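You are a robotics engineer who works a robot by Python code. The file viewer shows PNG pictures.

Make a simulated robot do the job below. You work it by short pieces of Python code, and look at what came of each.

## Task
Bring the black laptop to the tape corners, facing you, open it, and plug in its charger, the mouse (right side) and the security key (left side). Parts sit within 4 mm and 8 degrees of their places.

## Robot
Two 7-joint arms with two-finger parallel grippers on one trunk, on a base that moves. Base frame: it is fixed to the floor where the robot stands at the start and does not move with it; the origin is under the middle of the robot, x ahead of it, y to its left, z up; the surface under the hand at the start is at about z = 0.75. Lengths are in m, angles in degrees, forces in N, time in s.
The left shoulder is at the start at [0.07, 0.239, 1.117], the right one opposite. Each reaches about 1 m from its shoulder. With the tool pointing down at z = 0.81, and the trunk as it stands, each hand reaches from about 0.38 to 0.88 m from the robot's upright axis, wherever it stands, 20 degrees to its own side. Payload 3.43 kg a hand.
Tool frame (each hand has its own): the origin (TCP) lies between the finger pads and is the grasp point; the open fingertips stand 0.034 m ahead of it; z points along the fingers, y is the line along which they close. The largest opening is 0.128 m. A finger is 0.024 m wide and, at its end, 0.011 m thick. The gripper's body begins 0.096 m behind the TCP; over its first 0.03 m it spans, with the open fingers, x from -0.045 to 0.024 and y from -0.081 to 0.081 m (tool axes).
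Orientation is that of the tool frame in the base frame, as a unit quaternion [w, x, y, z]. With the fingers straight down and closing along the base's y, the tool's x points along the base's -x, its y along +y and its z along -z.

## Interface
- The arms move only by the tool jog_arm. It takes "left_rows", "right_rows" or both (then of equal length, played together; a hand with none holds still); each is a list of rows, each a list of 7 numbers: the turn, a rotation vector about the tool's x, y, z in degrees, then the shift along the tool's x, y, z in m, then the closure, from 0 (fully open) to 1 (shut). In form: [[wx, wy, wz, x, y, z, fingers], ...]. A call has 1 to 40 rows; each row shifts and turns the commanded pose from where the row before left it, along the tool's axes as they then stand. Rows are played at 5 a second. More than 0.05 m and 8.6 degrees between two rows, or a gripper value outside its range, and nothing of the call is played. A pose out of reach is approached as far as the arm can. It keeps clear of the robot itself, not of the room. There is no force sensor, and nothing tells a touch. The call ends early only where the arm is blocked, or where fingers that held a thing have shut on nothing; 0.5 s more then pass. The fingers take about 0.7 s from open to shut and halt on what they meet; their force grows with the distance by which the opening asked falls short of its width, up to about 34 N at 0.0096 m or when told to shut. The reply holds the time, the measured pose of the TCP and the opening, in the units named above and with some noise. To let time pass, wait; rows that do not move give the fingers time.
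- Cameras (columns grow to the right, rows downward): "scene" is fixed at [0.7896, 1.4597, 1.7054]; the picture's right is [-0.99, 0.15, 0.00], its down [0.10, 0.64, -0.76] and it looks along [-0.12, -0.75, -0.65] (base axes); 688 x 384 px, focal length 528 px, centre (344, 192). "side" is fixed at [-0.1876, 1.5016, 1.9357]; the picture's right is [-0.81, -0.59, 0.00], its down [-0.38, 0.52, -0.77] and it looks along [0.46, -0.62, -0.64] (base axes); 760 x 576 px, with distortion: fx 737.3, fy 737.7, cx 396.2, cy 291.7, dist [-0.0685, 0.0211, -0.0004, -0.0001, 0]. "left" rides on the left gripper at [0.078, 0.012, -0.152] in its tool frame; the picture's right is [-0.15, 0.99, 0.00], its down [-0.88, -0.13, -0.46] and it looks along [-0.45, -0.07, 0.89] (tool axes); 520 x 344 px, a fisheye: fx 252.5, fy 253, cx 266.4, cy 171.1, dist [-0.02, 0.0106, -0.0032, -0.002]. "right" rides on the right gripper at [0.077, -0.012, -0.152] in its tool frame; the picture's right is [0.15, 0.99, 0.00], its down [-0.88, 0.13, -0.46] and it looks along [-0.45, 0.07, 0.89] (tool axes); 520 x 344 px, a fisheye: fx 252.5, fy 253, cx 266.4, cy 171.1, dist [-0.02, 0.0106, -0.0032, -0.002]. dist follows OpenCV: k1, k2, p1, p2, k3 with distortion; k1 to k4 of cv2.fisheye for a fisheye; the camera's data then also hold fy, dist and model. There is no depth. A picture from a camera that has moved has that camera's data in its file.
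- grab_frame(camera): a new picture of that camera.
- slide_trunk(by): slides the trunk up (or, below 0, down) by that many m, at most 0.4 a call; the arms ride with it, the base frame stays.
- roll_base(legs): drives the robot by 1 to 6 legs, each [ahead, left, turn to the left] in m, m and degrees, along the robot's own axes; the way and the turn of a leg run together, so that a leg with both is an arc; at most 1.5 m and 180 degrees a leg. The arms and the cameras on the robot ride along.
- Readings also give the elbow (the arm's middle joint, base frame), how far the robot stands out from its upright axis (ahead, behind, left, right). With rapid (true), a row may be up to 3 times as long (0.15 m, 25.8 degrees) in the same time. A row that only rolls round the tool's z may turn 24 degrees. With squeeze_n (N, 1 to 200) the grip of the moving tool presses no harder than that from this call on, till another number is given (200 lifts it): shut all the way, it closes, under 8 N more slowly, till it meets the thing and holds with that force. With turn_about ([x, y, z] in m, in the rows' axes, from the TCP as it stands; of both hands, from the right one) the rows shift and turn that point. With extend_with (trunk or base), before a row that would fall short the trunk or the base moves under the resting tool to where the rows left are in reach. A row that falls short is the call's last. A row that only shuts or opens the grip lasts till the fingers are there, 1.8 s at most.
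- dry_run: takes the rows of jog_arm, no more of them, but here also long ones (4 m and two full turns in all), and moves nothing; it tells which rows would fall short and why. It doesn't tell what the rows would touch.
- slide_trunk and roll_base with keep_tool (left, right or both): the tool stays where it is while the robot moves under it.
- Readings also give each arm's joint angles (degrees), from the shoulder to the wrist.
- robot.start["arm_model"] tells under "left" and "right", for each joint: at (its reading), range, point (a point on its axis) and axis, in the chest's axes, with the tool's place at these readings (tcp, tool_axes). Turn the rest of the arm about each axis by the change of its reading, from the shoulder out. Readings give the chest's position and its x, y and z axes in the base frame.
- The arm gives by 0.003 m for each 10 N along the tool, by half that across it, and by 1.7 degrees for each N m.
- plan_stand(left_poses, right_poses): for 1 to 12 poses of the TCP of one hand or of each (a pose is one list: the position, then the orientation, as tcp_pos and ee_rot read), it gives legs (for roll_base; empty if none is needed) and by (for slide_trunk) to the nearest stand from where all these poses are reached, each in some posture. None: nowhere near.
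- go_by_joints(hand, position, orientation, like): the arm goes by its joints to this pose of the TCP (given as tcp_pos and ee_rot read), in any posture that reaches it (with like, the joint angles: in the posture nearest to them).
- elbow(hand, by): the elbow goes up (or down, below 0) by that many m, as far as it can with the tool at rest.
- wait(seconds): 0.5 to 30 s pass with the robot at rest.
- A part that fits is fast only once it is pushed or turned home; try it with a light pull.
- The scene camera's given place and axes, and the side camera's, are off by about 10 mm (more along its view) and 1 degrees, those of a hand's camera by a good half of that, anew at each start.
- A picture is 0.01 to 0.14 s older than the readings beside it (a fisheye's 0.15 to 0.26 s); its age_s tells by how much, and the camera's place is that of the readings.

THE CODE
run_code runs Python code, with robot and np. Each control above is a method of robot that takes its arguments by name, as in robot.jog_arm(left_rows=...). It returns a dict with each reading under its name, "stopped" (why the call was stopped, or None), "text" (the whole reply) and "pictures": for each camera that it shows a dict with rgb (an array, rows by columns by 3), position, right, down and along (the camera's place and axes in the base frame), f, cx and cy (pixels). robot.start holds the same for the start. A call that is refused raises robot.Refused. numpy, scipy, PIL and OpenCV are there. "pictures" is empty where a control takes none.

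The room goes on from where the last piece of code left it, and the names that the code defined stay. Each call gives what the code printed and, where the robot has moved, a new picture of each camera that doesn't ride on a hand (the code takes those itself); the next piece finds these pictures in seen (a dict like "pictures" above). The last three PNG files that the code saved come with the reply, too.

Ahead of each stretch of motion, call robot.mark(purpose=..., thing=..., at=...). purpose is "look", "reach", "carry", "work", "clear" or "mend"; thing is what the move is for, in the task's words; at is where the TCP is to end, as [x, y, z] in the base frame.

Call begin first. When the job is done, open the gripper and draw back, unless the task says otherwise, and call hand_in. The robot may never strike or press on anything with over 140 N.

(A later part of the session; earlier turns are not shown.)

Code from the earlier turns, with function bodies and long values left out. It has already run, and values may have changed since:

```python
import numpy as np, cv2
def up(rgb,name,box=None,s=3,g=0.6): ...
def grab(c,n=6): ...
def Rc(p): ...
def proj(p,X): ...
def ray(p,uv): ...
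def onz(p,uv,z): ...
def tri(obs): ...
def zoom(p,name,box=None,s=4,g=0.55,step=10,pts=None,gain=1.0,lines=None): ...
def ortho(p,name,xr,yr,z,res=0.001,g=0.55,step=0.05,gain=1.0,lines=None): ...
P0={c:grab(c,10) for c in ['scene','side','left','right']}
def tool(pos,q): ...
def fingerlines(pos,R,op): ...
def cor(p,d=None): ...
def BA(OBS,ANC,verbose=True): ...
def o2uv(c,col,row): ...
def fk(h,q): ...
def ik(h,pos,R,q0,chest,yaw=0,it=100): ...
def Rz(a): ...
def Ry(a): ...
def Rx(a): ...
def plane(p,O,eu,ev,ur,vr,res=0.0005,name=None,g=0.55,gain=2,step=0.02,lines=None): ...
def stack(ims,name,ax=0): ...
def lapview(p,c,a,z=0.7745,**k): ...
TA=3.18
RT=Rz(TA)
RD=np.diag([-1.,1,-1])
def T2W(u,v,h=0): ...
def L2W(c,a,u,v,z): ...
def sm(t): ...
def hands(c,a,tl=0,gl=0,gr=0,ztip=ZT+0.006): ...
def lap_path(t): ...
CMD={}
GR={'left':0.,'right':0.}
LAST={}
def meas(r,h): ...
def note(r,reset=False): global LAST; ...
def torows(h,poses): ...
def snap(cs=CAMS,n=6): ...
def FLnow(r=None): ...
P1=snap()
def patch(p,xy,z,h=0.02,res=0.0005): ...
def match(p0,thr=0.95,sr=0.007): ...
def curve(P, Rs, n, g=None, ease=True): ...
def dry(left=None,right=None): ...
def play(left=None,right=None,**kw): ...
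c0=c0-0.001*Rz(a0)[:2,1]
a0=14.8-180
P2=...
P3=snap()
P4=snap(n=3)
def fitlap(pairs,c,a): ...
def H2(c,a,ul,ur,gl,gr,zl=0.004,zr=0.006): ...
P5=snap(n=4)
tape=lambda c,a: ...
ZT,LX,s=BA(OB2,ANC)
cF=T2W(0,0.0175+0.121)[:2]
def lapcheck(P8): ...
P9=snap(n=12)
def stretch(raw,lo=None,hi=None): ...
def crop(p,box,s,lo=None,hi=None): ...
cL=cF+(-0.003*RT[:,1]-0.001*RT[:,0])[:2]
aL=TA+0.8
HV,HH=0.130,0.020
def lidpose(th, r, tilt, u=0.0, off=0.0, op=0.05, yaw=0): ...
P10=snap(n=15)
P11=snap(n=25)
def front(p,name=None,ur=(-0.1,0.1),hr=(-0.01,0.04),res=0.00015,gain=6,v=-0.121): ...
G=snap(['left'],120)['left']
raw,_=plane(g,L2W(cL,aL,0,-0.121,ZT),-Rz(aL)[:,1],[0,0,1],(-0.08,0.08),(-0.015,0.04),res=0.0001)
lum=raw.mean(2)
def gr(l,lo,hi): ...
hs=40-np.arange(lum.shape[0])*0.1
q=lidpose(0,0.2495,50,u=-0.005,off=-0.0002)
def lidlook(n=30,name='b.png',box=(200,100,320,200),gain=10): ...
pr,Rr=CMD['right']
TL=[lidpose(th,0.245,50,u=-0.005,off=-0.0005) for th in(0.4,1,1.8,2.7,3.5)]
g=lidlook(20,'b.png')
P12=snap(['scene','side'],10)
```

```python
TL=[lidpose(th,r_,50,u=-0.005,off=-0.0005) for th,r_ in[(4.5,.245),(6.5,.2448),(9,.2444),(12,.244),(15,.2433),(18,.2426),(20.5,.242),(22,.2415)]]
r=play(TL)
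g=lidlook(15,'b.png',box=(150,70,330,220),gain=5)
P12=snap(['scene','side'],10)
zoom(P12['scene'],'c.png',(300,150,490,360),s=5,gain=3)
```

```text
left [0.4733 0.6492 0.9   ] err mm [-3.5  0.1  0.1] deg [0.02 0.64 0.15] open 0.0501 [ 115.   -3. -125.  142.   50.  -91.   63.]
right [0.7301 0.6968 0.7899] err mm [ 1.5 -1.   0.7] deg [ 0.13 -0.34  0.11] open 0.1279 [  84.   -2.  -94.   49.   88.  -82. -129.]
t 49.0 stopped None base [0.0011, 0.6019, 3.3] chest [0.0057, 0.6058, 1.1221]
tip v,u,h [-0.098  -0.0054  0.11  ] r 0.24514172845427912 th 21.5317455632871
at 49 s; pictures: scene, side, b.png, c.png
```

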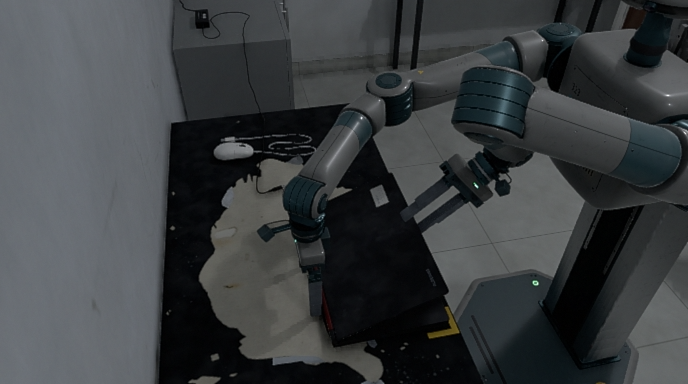

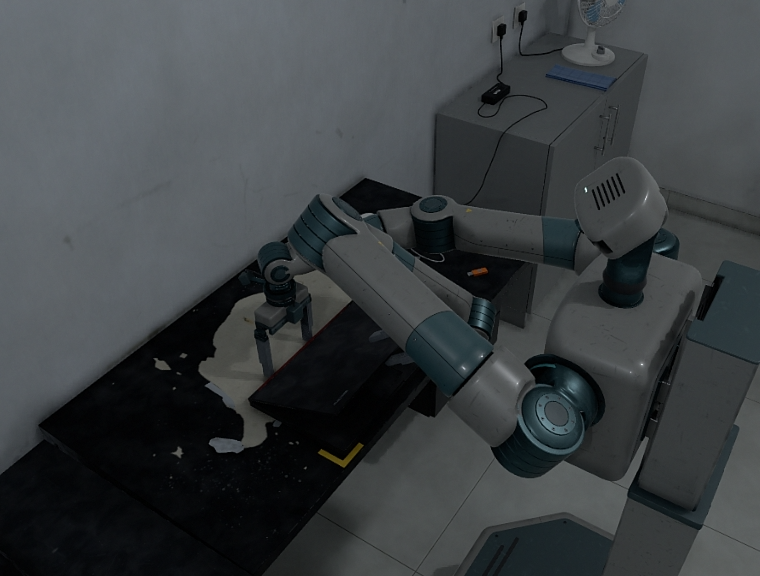

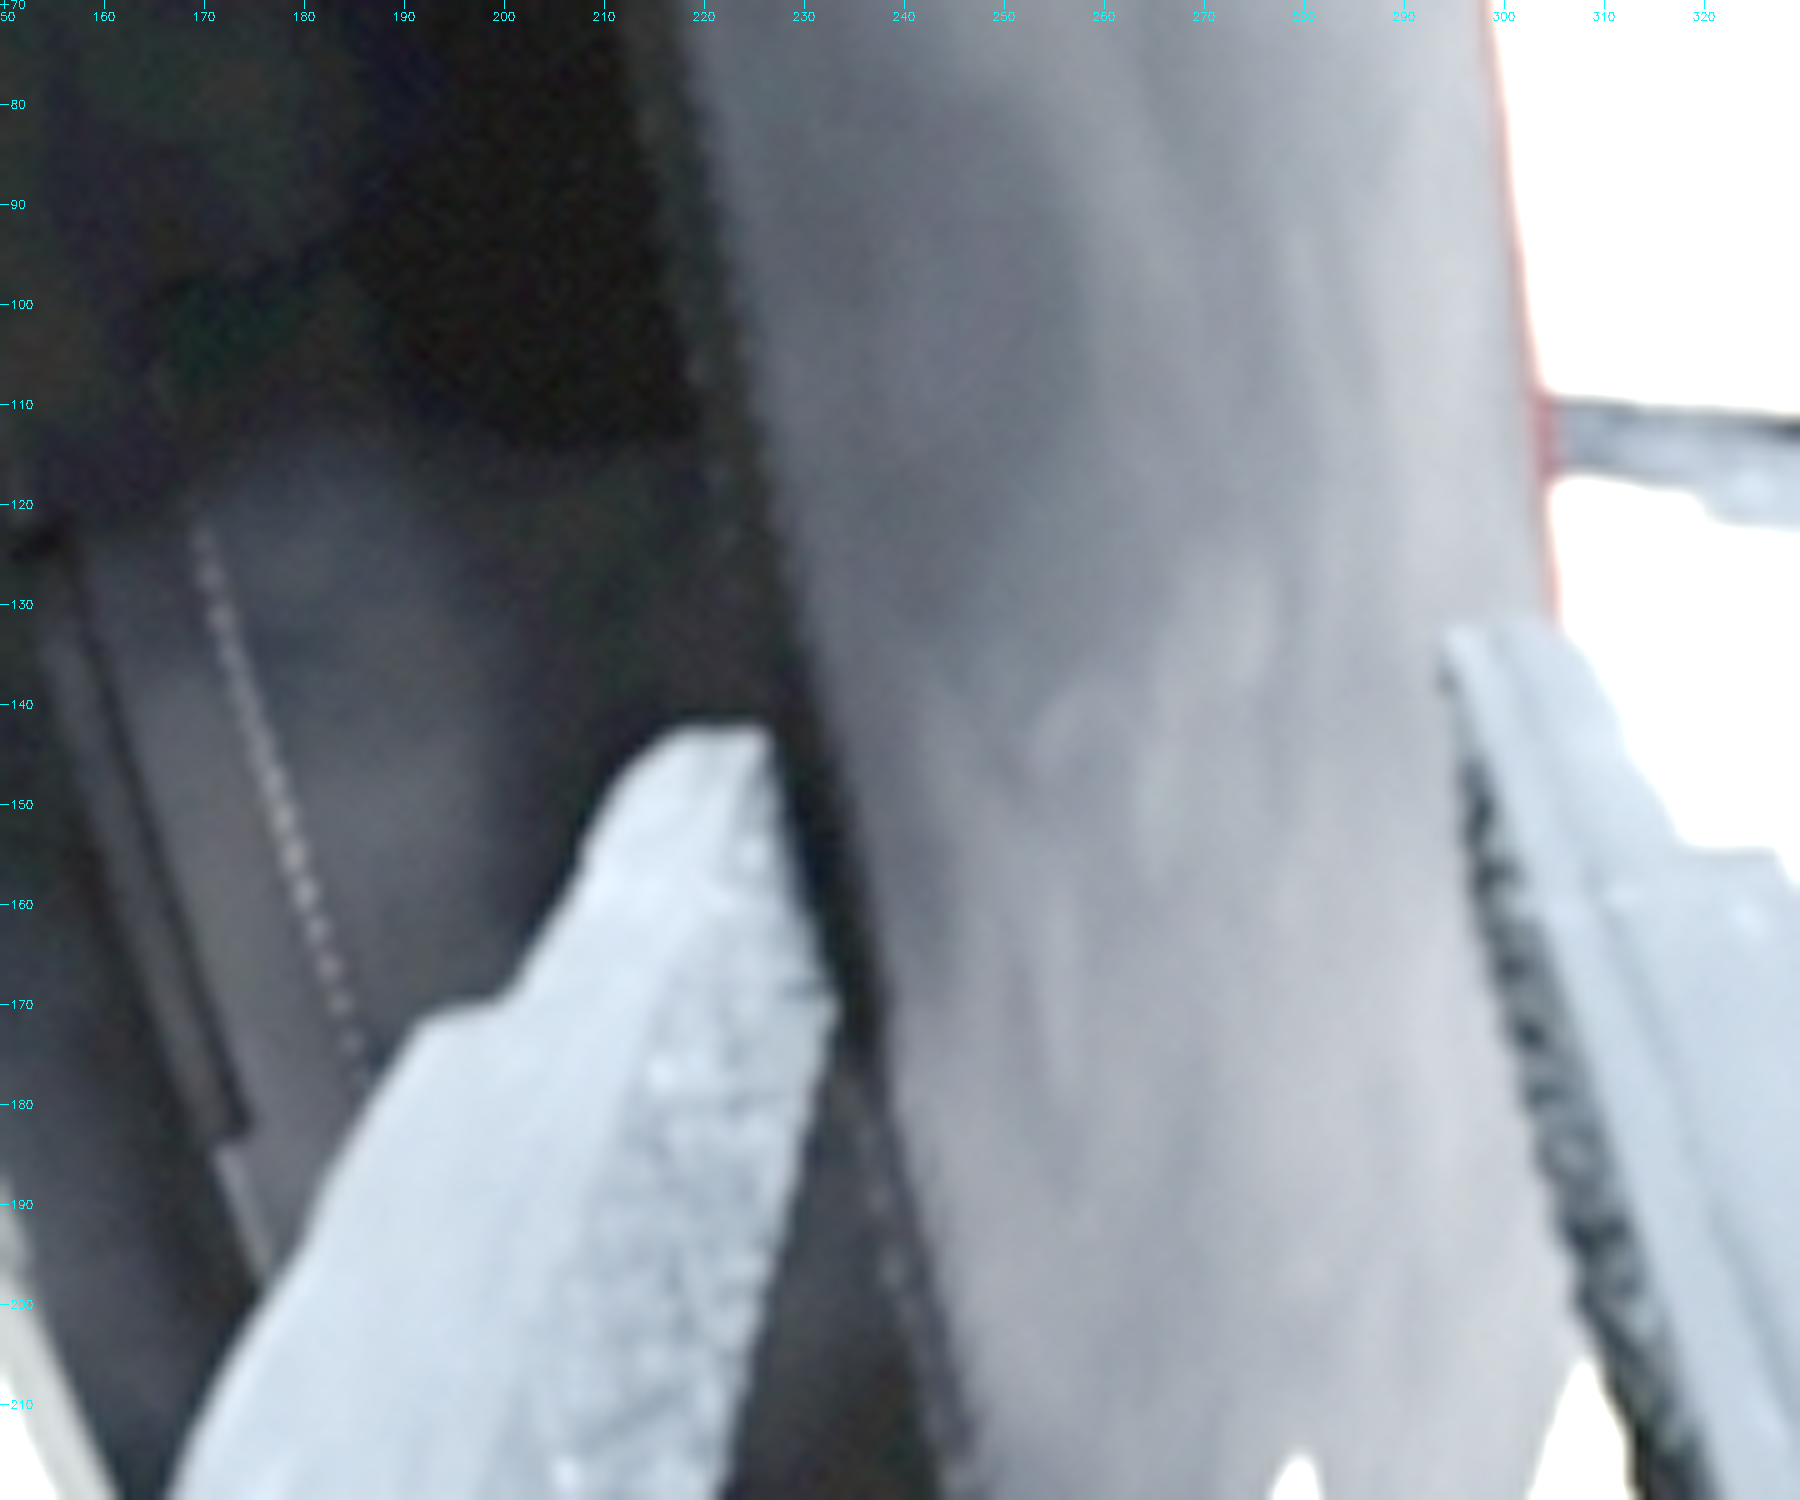

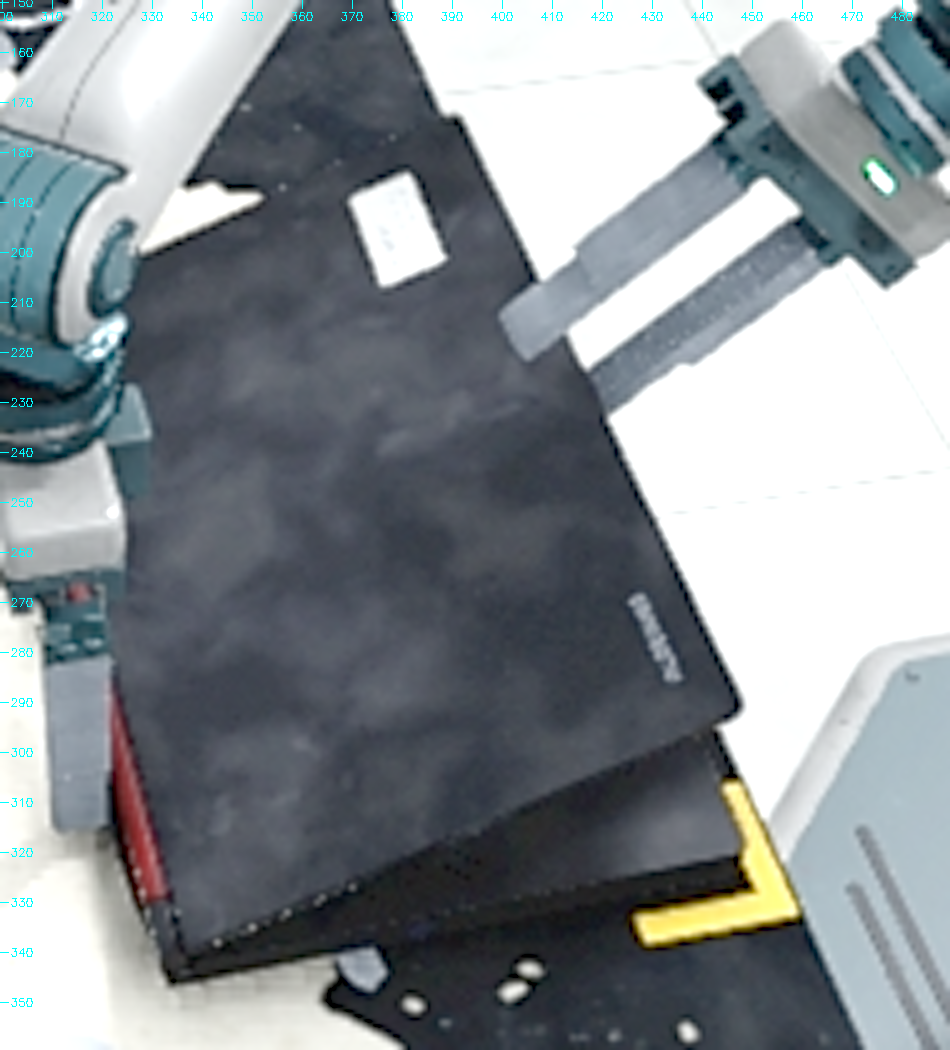

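```python
def onplane(p,uv,O,n):
    D=ray(p,uv); t=((np.array(O)-p['position'])@n)/(D@n); return p['position']+D*t[:,None]
def W2L(X): 
    l=(np.atleast_2d(X)-np.r_[cL,ZT])@Rz(aL); return np.c_[-l[:,1],l[:,0],l[:,2]]
def lidview(p,th,off=0.0065,**k):
    t=np.radians(th); O=L2W(cL,aL,0,HV+off*np.sin(t),ZT+HH+off*np.cos(t)); R=Rz(aL)
    return plane(p,O,-R[:,1],np.cos(t)*R[:,0]-np.sin(t)*np.array([0,0,1]),(-0.22,0.22),(-0.28,-0.15),res=0.0003,**k)[1]
stack([lidview(cor(P10['scene']),0),lidview(cor(P12['scene']),21.4),lidview(cor(P12['side']),21.4)],'a.png')
stack([crop(P11['left'],(205,130,245,185),14,0,70),crop(g,(205,130,245,185),14,0,70)],'b.png',1)
```

```text
at 49 s; pictures: a.png, b.png
```

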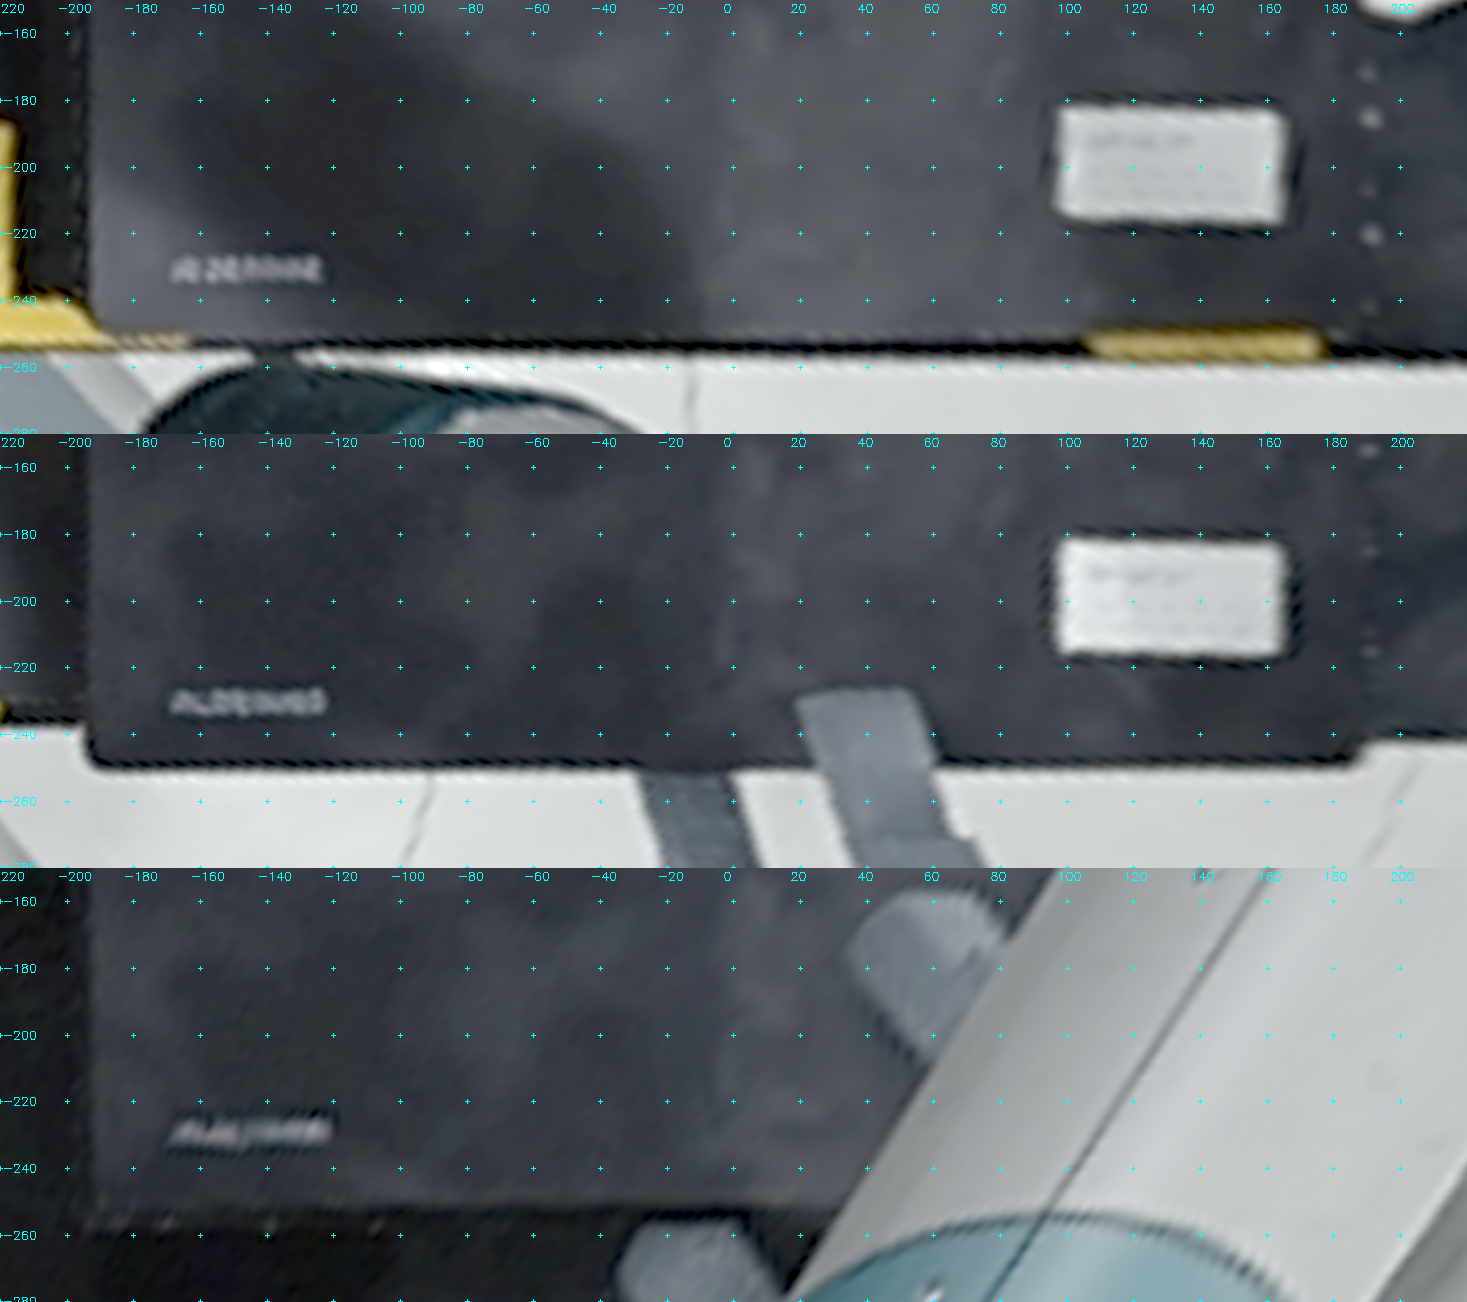

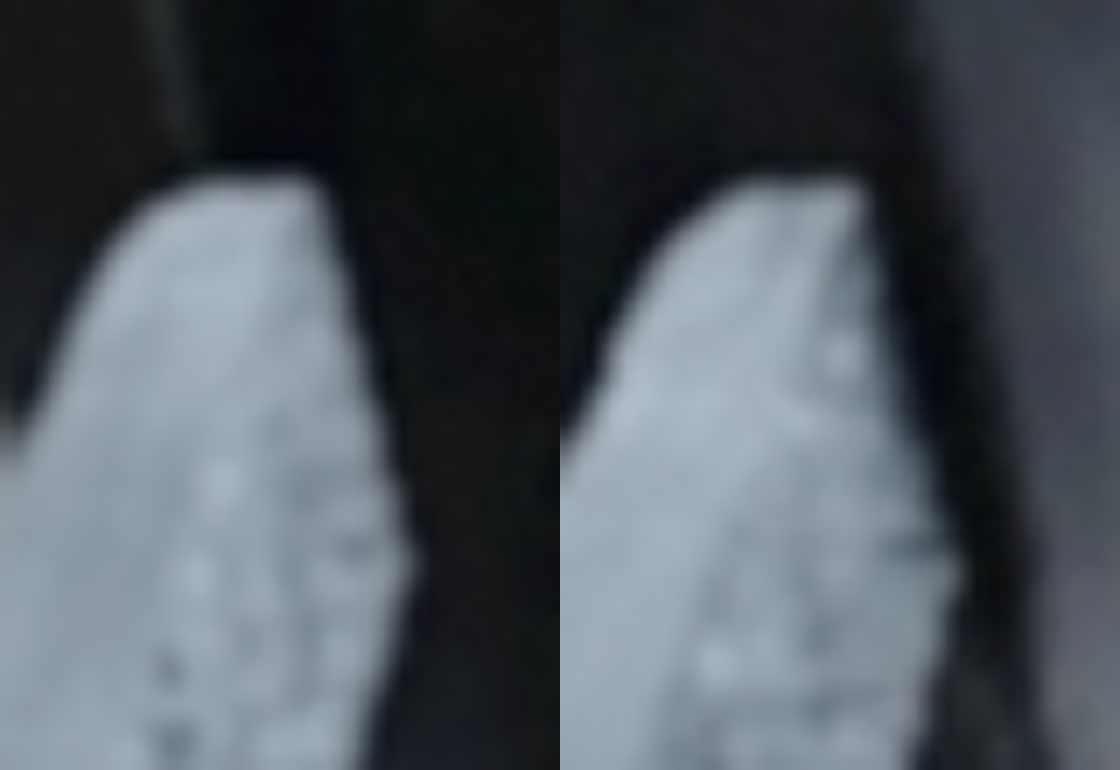

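```python
TL=[lidpose(th,r_,tl,u=-0.005,off=-0.0005) for th,r_,tl in[(23.5,.241,50),(26,.240,50),(29.5,.239,50),(33,.238,49.5),(36.5,.237,49),(40,.236,48),(42,.2355,47)]]
r=play(TL)
g=lidlook(10,'b.png',box=(180,100,310,200),gain=3)
def sidev(p,c,a,s,gain=8,res=0.0002,vr=(-0.135,0.15),hr=(-0.008,0.035),step=0.01,lines=None,uo=0.191):
    return plane(p,L2W(c,a,s*uo,0,ZT),Rz(a)[:,0],[0,0,1],vr,hr,res=res,gain=gain,step=step,lines=lines)[1]
stack([sidev(cor(P0['scene']),c0,a0,1),sidev(cor(P0['side']),c0,a0,1),sidev(cor(P10['scene']),cL,aL,-1),sidev(cor(P9['scene']),cL,aL,-1),sidev(cor(P11['side']),cL,aL,-1)],'a.png')
A=[]
for p in(P1['right'],P2['right'],P3['right'],P4['right'],P5['right'],P0['side']):
    A.append(plane(cor(p),[0.78,0.33,ZT+0.005],[0,-1,0],[1,0,0],(-0.04,0.04),(-0.04,0.08),res=0.0003,gain=1.5,step=0.02)[1])
stack(A,'c.png',1)
```

```text
left [0.5244 0.6517 0.9681] err mm [-3.1 -0.9  0.5] deg [-0.06  0.58 -0.02] open 0.0498 [ 124.    6. -121.  136.   58.  -78.   47.]
right [0.7301 0.6968 0.7899] err mm [ 1.5 -1.   0.7] deg [ 0.13 -0.34  0.11] open 0.1279 [  84.   -2.  -94.   50.   88.  -82. -129.]
t 50.9 stopped None base [0.0012, 0.602, 3.3] chest [0.0055, 0.606, 1.1202]
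tip v,u,h [-0.0489 -0.0043  0.1777] r 0.23851896937052375 th 41.40375310363368
at 51 s; pictures: scene, side, b.png, a.png, c.png
```

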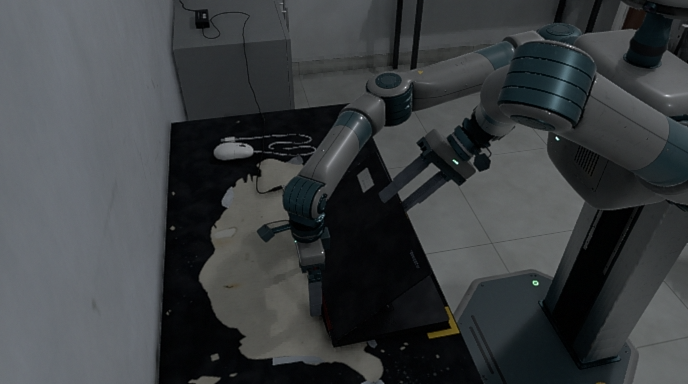

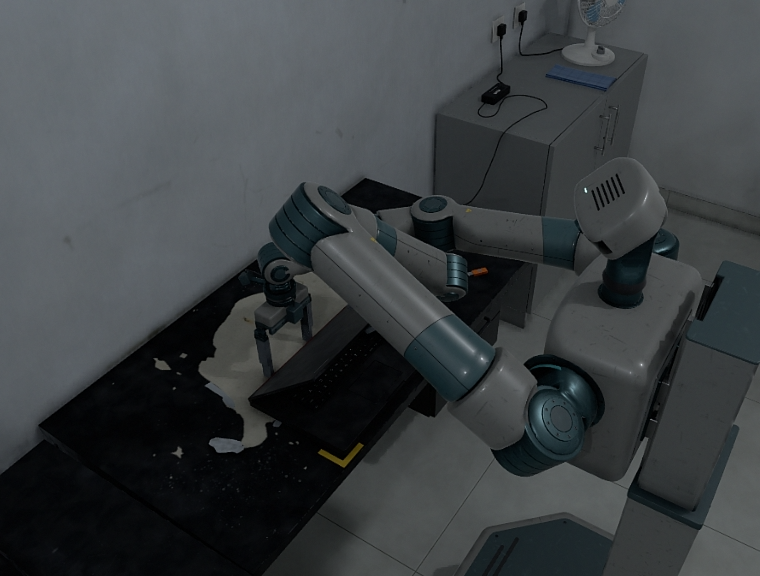

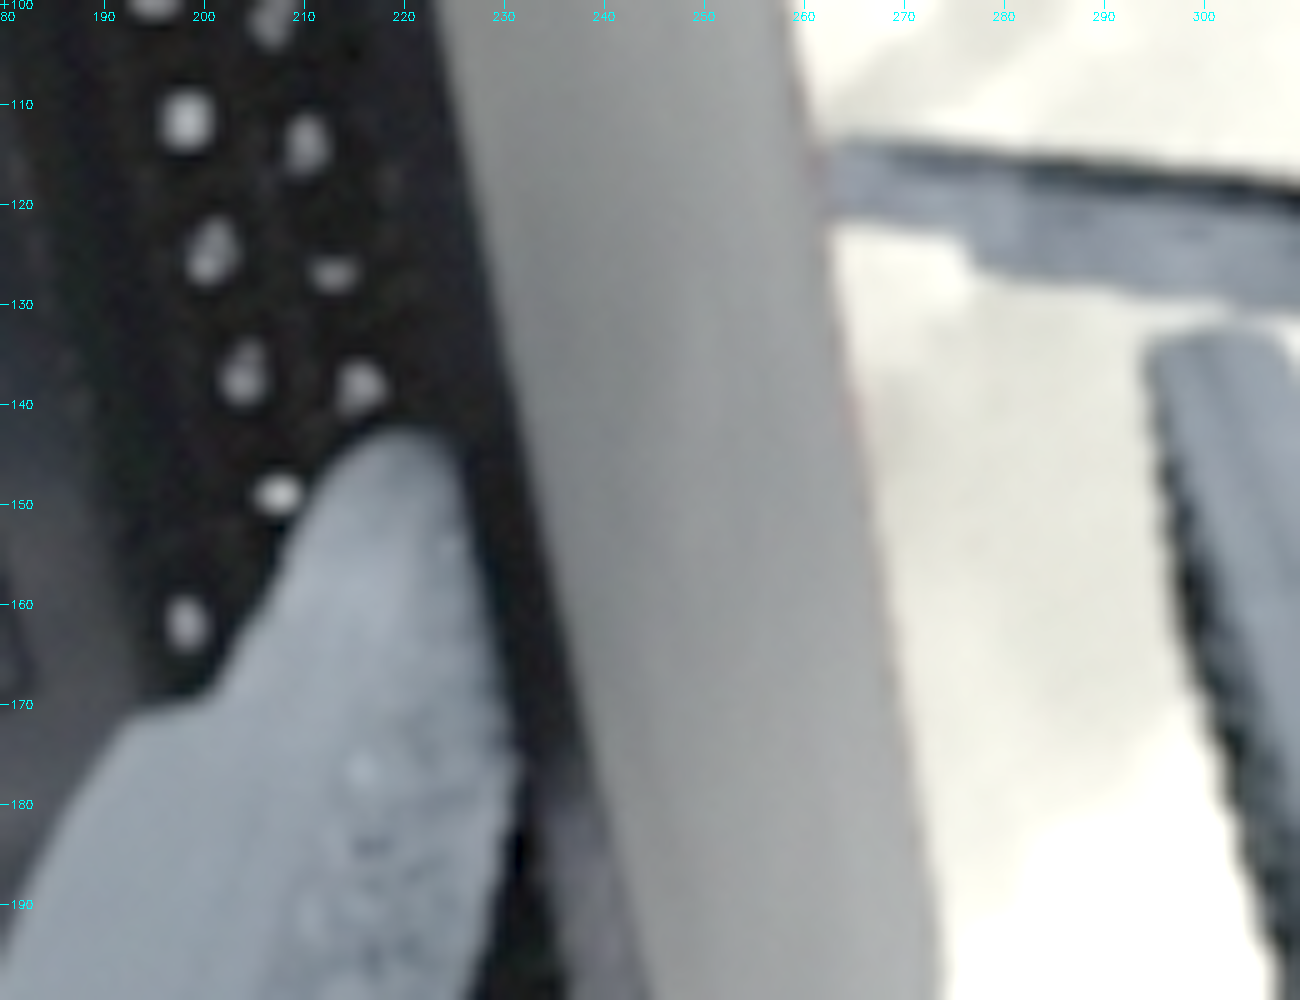

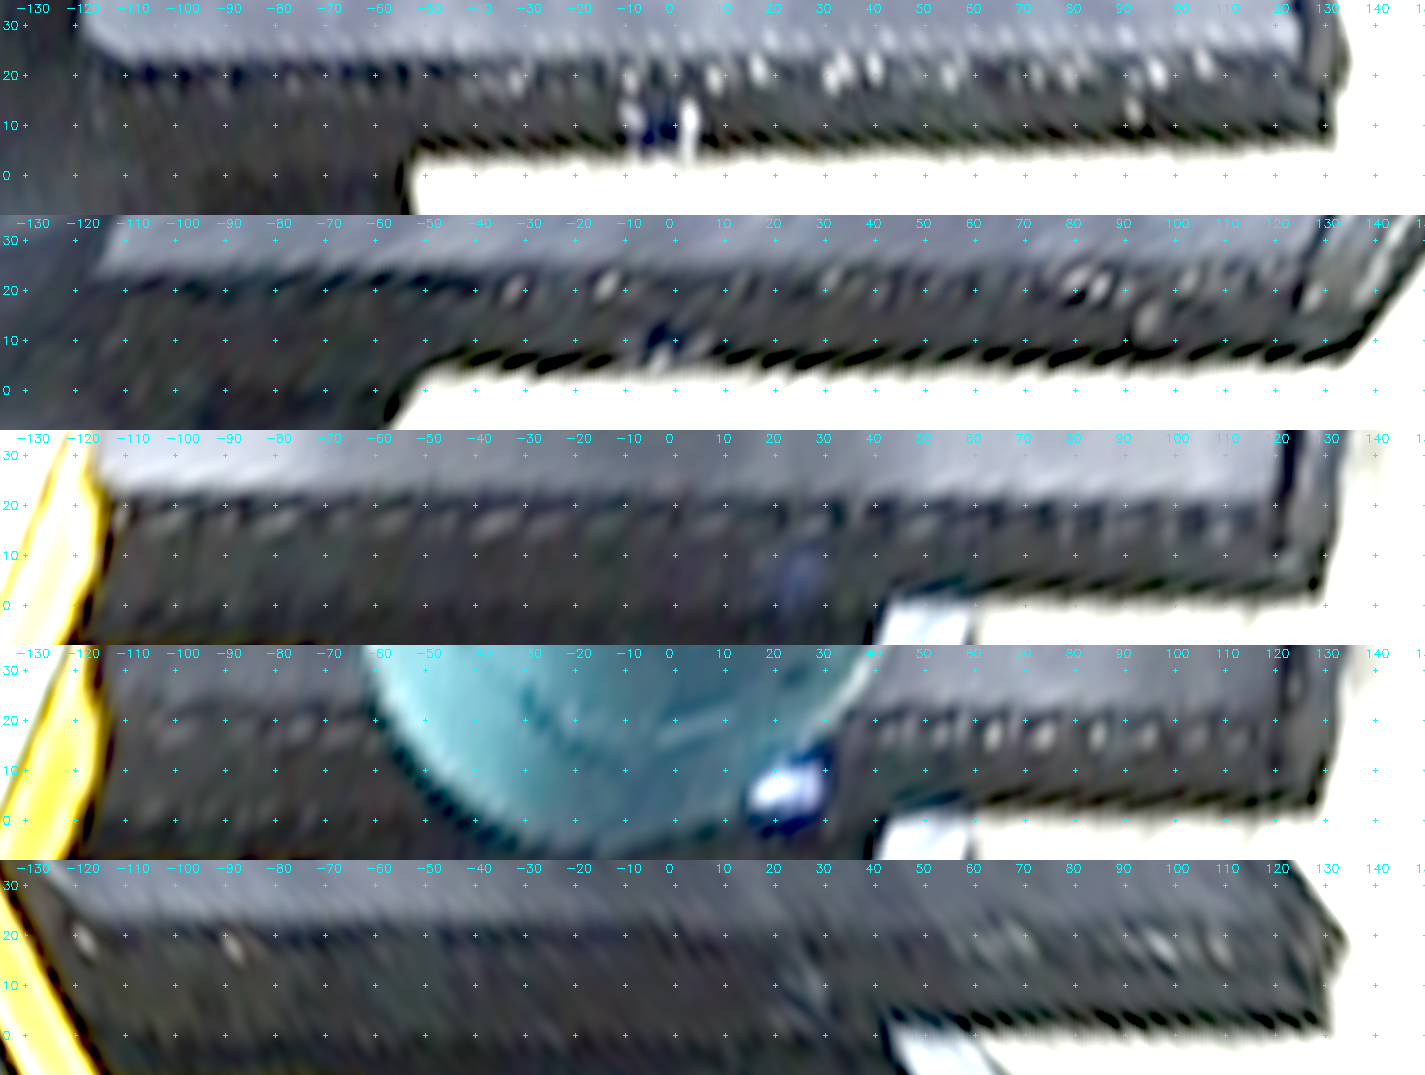

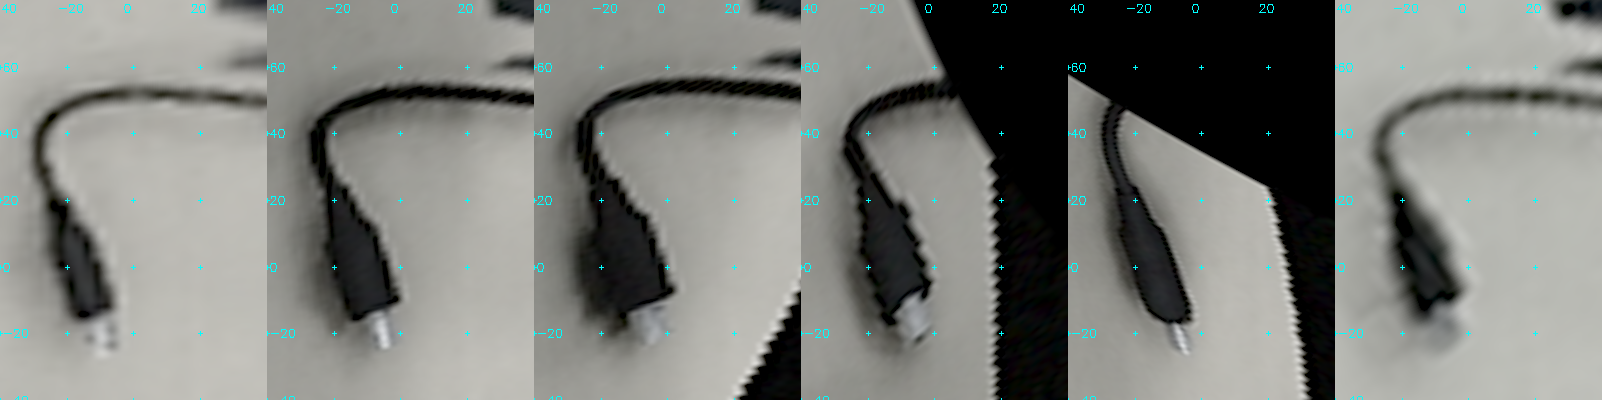

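```python
def plugR(d,tilt): return Rz(d)@Ry(-tilt)@RD   # plug points along heading d (tool -x), wrist leans back by tilt
pr,Rr=CMD['right']
pe=np.array([0.775,0.335,0.885])
TR=curve([pr,pr+[0.035,-0.03,0.01],[0.79,0.5,0.86],pe],[Rr,plugR(201,6)],14,g=(0,0.7))
robot.mark(purpose='reach',thing='charger plug',at=[0.785,0.348,0.785])
dry(None,TR)
r=play(None,TR)
robot.mark(purpose='work',thing='laptop lid',at=[float(x) for x in lidpose(112,0.237,15)[0]])
ths=42+(85-42)*(0.5*np.linspace(0,1,13)+0.5*sm(np.linspace(0,1,13)))[1:]
TL=[lidpose(th,0.2365,47-(th-42)*32/70,u=-0.005,off=-0.0005) for th in ths]
if not r['stopped']: r=play(TL)
g=lidlook(6,'b.png',box=(180,100,310,200),gain=3)
P13=snap(n=10)
zoom(P13['right'],'a.png',s=2.5,step=20,gain=1.5)
```

```text
right_rows 14 max deg 1.7 max m 0.0422
every row is in reach
left [0.5258 0.6512 0.9678] err mm [-1.7 -1.4  0.2] deg [0.03 0.37 0.19] open 0.0495 [ 124.    6. -121.  136.   58.  -78.   47.]
right [0.7734 0.3352 0.8844] err mm [-1.6  0.2 -0.6] deg [-0.12 -0.31 -0.1 ] open 0.0379 [  91.   30.  -91.   56.   92.  -95. -171.]
t 54.9 stopped None base [0.0011, 0.602, 3.3] chest [0.0064, 0.604, 1.1195]
left [0.6941 0.6621 1.0478] err mm [-1.7 -2.3  1.7] deg [0.1  0.26 0.05] open 0.0492 [ 123.   13. -116.   93.   94.  -65.  -12.]
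right [0.7739 0.3352 0.8841] err mm [-1.1  0.2 -0.9] deg [-0.1  -0.42 -0.1 ] open 0.0379 [  91.   30.  -91.   56.   92.  -95. -171.]
t 57.7 stopped None base [0.0011, 0.6019, 3.3] chest [0.0066, 0.6037, 1.1214]
tip v,u,h [ 0.1072 -0.0029  0.2575] r 0.23854038435398486 th 84.52206899380684
at 58 s; pictures: scene, side, b.png, a.png
```

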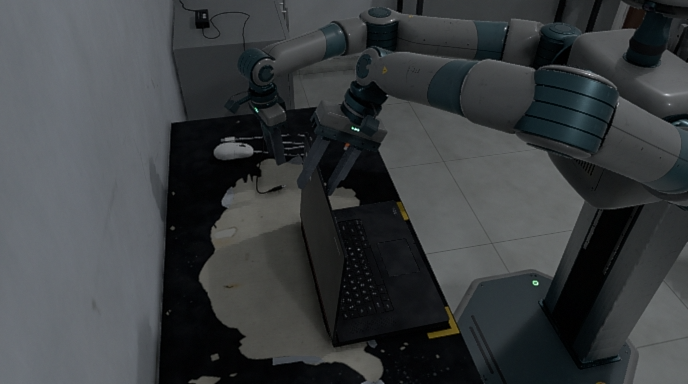

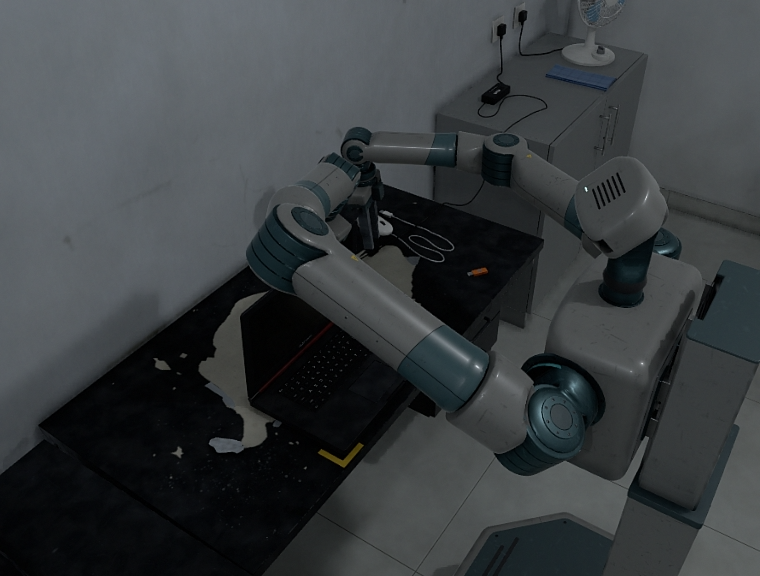

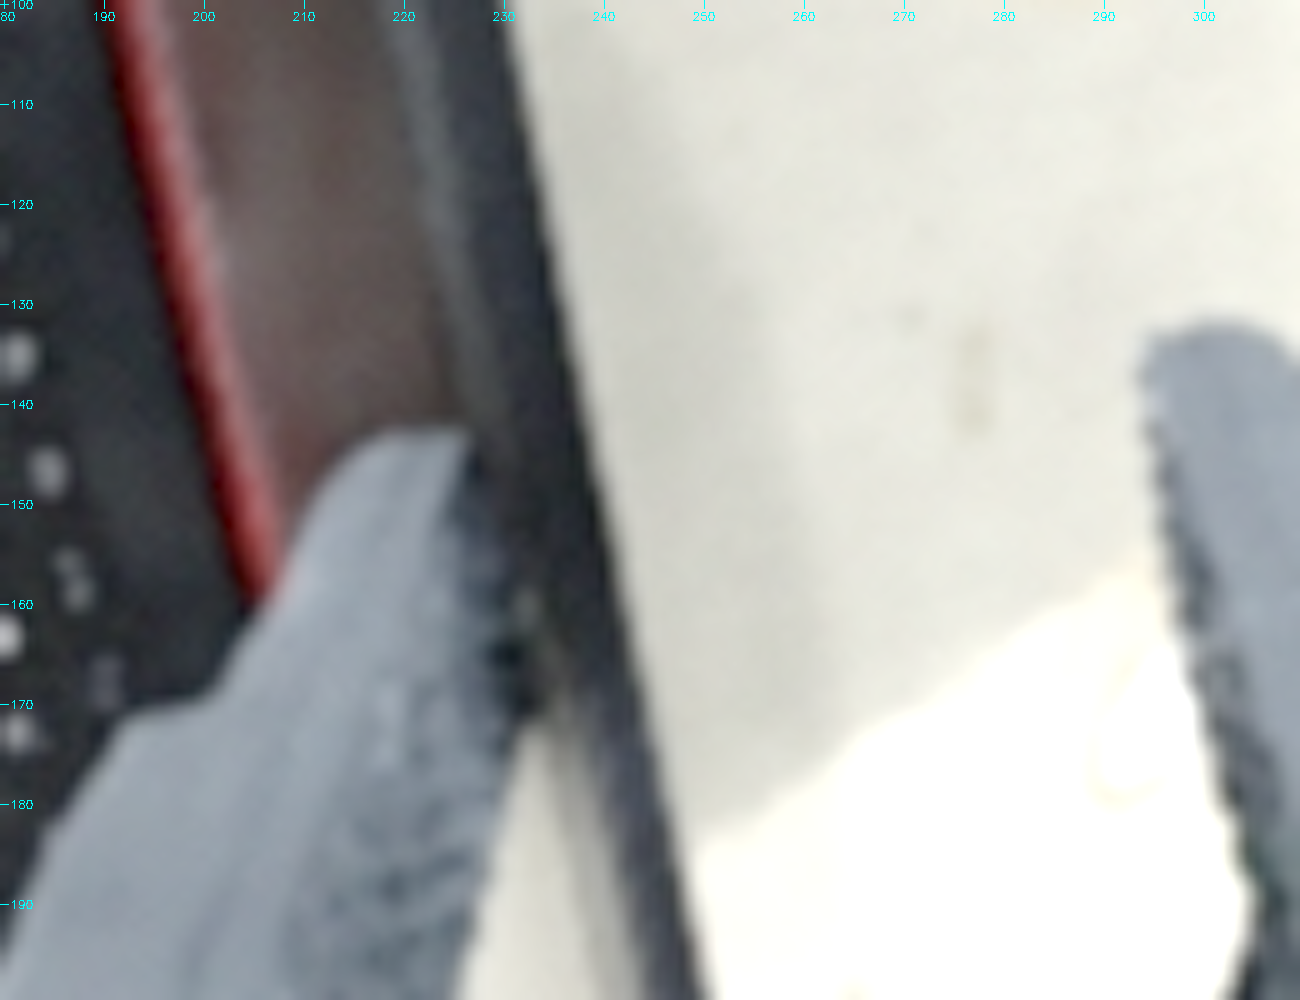

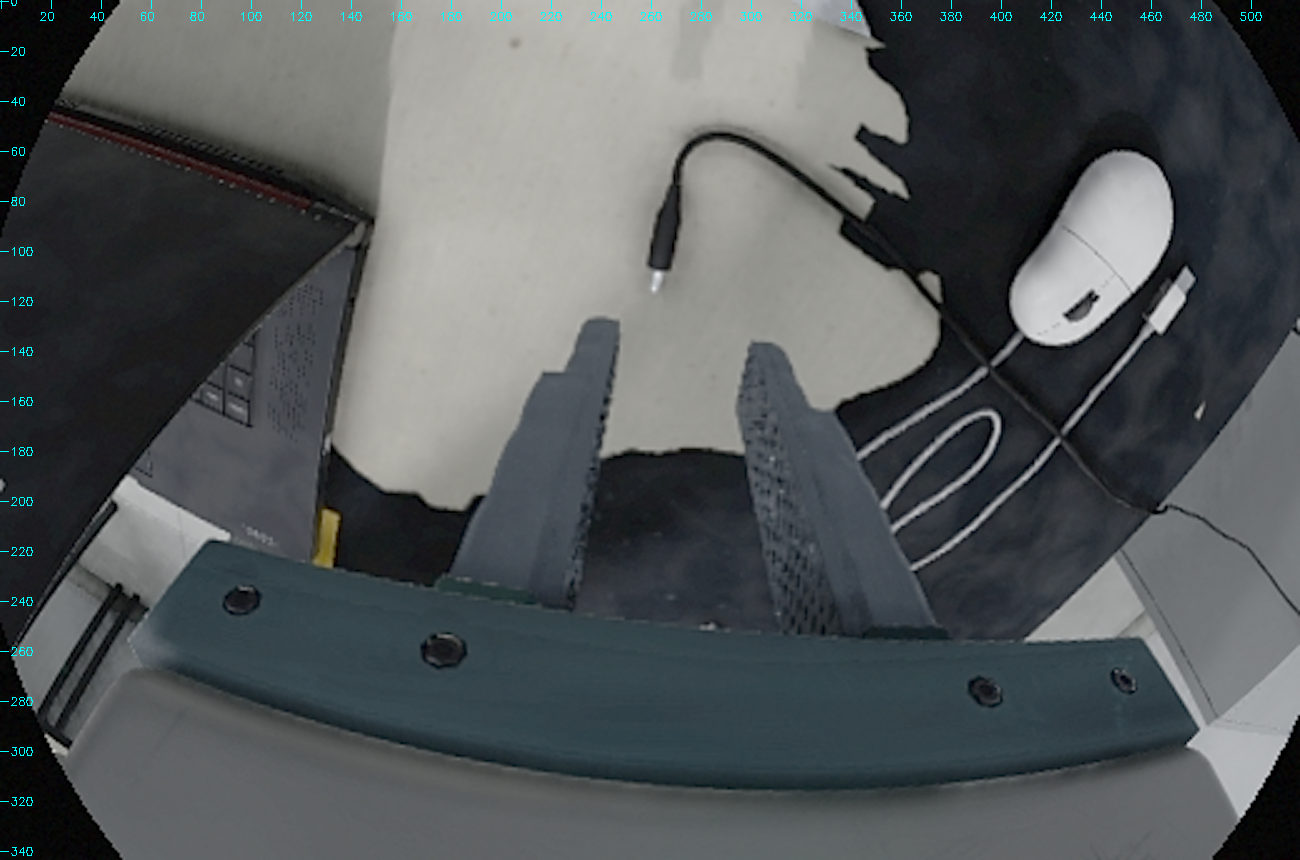

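```python
ths=85+(112-85)*(0.5*np.linspace(0,1,9)+0.5*sm(np.linspace(0,1,9)))[1:]
TL=[lidpose(th,0.2365,47-(th-42)*30/70,u=-0.005,off=-0.0005) for th in ths]
r=play(TL)
def brace(gap,htip,v=0.035,tilt=12,c=None,a=None,s=-1):
    c=cF if c is None else c; a=TA if a is None else a
    R=plugR(a+90*s,tilt)
    return L2W(c,a,s*(0.191+gap),v,ZT+htip)-R@np.array([-0.012,0,0.034]),R
pb,Rb=brace(0.02,0.08); pb=pb-0.13*RT[:,0]
pl,Rl=CMD['left']
TL=curve([pl,pl+[-0.02,0,0.07],pl+[-0.10,0.08,0.12],pb+[0.03,0,0.1],pb],[Rl,Rb],18,g=(GR['left'],0))
print(np.array([q[0]+q[1]@[0,0.064*(1-q[2]),.034] for q in TL[:10]]), L2W(cL,aL,0,HV+0.251*np.sin(np.radians(22)),ZT+HH+.251*np.cos(np.radians(22))))
dry(TL)
for ch in([0.135,0.612,1.12],[0.135,0.52,1.12]):
  ch=np.array(ch); qr=LAST['right_joint angles']
  for nm,tip,d in[('chg',[0.779,0.344,0.753],201),('jack',[0.69,0.45,0.76],94),('mouse',[0.9,0.078,0.753],0),('usb',[0.59,0.44,0.76],94),('key',[0.535,0.17,0.753],57),('k',[0.55,0.5,0.85],-15),('kusb',[0.59,0.87,0.76],-86)]:
    R=plugR(d,18); qr,e,an,pt=ik('right',np.array(tip)-0.034*R[:,2],R,qr,ch,3.3); print(nm,np.round(qr),round(e,3),round(an,1),pt[3])
```

```text
left [0.8101 0.6713 1.0296] err mm [-2.  -1.1  1.4] deg [ 0.13  0.48 -0.02] open 0.0491 [ 110.    3. -112.   52.  106.  -76.  -43.]
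right [0.7739 0.3353 0.884 ] err mm [-1.1  0.3 -1. ] deg [-0.12 -0.31 -0.1 ] open 0.0379 [  91.   30.  -91.   57.   92.  -95. -171.]
t 59.8 stopped None base [0.0011, 0.602, 3.3] chest [0.007, 0.603, 1.1217]
[[0.8466 0.6751 1.0106]
 [0.8454 0.6766 1.0206]
 [0.8416 0.6799 1.0319]
 [0.8345 0.6861 1.0431]
 [0.8231 0.6957 1.0523]
 [0.8069 0.709  1.0578]
 [0.7857 0.7258 1.0578]
 [0.7598 0.7456 1.0512]
 [0.7303 0.7674 1.0376]
 [0.6985 0.7899 1.0172]] [0.8044 0.6669 1.0016]
left_rows 18 max deg 1.53 max m 0.0482
every row is in reach
chg [  86.   35. -102.   74.   97.  -93. -159.] 0.0 0.0 [0.5947 0.1758 1.0899]
jack [ 82.  51. -95. 111.  90. -66. -32.] 0.0 0.0 [0.5251 0.0806 1.0743]
mouse [ 79.  58. -90.  66.  84. -62.  13.] 0.0 0.0 [0.4857 0.0443 1.0712]
usb [ 75.  58. -91. 129.  82. -68. -20.] 0.0 0.0 [0.4791 0.0417 1.0553]
key [ 67.  98. -90. 128.  86. -54. -26.] 0.0 0.0 [ 0.2143 -0.0553  1.1301]
k [ 100.   28. -105.  144.   75.  -90.  138.] 0.017 2.8 [0.6124 0.2247 1.1845]
kusb [  75.  -23.  -89.   61.   74. -108.  172.] 0.041 2.1 [0.5714 0.5928 1.0217]
chg [  86.   26. -102.   72.   99.  -92. -152.] 0.0 0.0 [0.6207 0.1448 1.088 ]
jack [ 83.  40. -97. 110.  87. -64. -21.] 0.0 0.0 [0.5765 0.0553 1.0725]
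mouse [ 80.  55. -91.  76.  78. -64.  28.] 0.0 0.0 [ 0.5029 -0.0327  1.0708]
usb [ 77.  45. -93. 128.  78. -69.  -7.] 0.0 0.0 [0.5493 0.0231 1.0455]
key [ 68.  89. -90. 138.  74. -57.  -3.] 0.0 0.0 [ 0.2744 -0.143   1.1046]
k [ 101.   13. -104.  137.   79.  -89.  143.] 0.0 0.0 [0.6353 0.2414 1.198 ]
kusb [  77.  -23.  -93.   40.   76. -104.  170.] 0.214 17.2 [0.5742 0.5009 1.033 ]
at 60 s; pictures: scene, side
```

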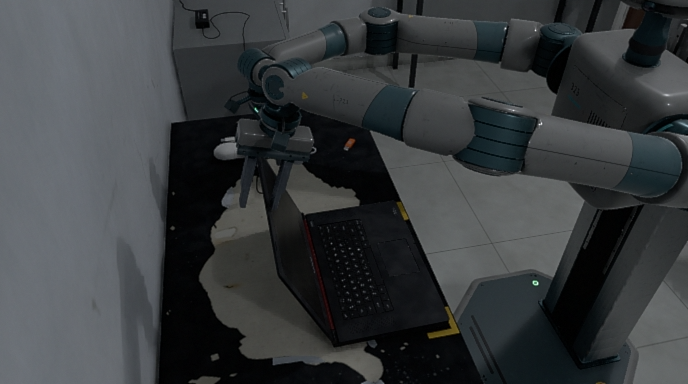

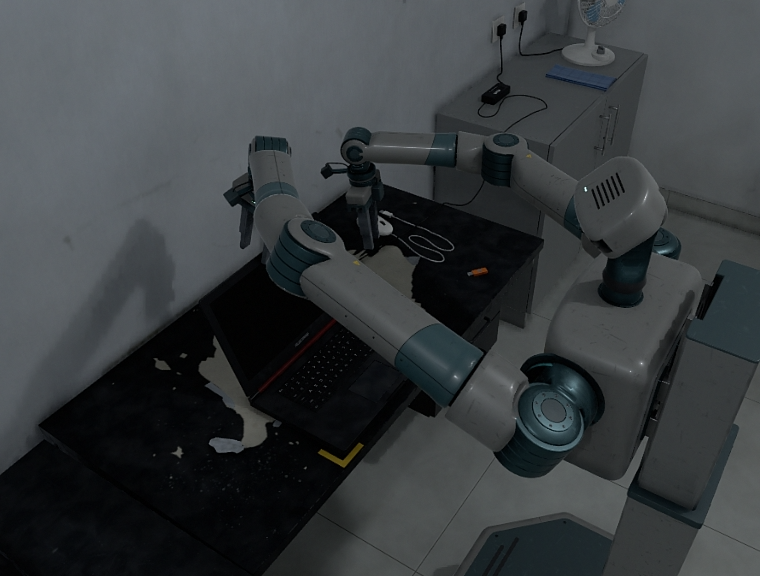

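```python
robot.mark(purpose='clear',thing='laptop lid',at=[float(x) for x in pb])
r=play(TL)
P14=snap(n=10)
robot.mark(purpose='reach',thing='charger plug',at=[0.788,0.348,0.785])
r=robot.roll_base(legs=[[0.13,0,0]],keep_tool='right'); note(r,True)
P15=snap(n=15)
zoom(P15['left'],'a.png',s=2.5,step=20,gain=2.5)
zoom(P15['right'],'b.png',s=2.5,step=20,gain=1.5)
```

```text
left [0.4724 0.8806 0.8628] err mm [-1.8  2.   3.2] deg [ 0.39 -0.04  0.25] open 0.1281 [ 110.   55. -121.  126.   96.  -61.  -25.]
right [0.7749 0.3371 0.8848] err mm [-0.1  2.1 -0.2] deg [-0.12 -0.31 -0.1 ] open 0.0379 [  91.   30.  -91.   56.   92.  -95. -171.]
t 64.5 stopped None base [0.0011, 0.602, 3.3] chest [0.0061, 0.6064, 1.12]
left [0.6047 0.8857 0.8614] err mm [0. 0. 0.] deg [0. 0. 0.] open 0.1281 [ 110.   55. -121.  126.   96.  -61.  -25.]
right [0.7763 0.3377 0.8848] err mm [0. 0. 0.] deg [0. 0. 0.] open 0.0379 [  90.   46.  -90.   93.   93.  -95. -151.]
t 67.9 stopped None base [0.131, 0.6128, 3.6] chest [0.1359, 0.6132, 1.1216]
at 68 s; pictures: scene, side, a.png, b.png
```

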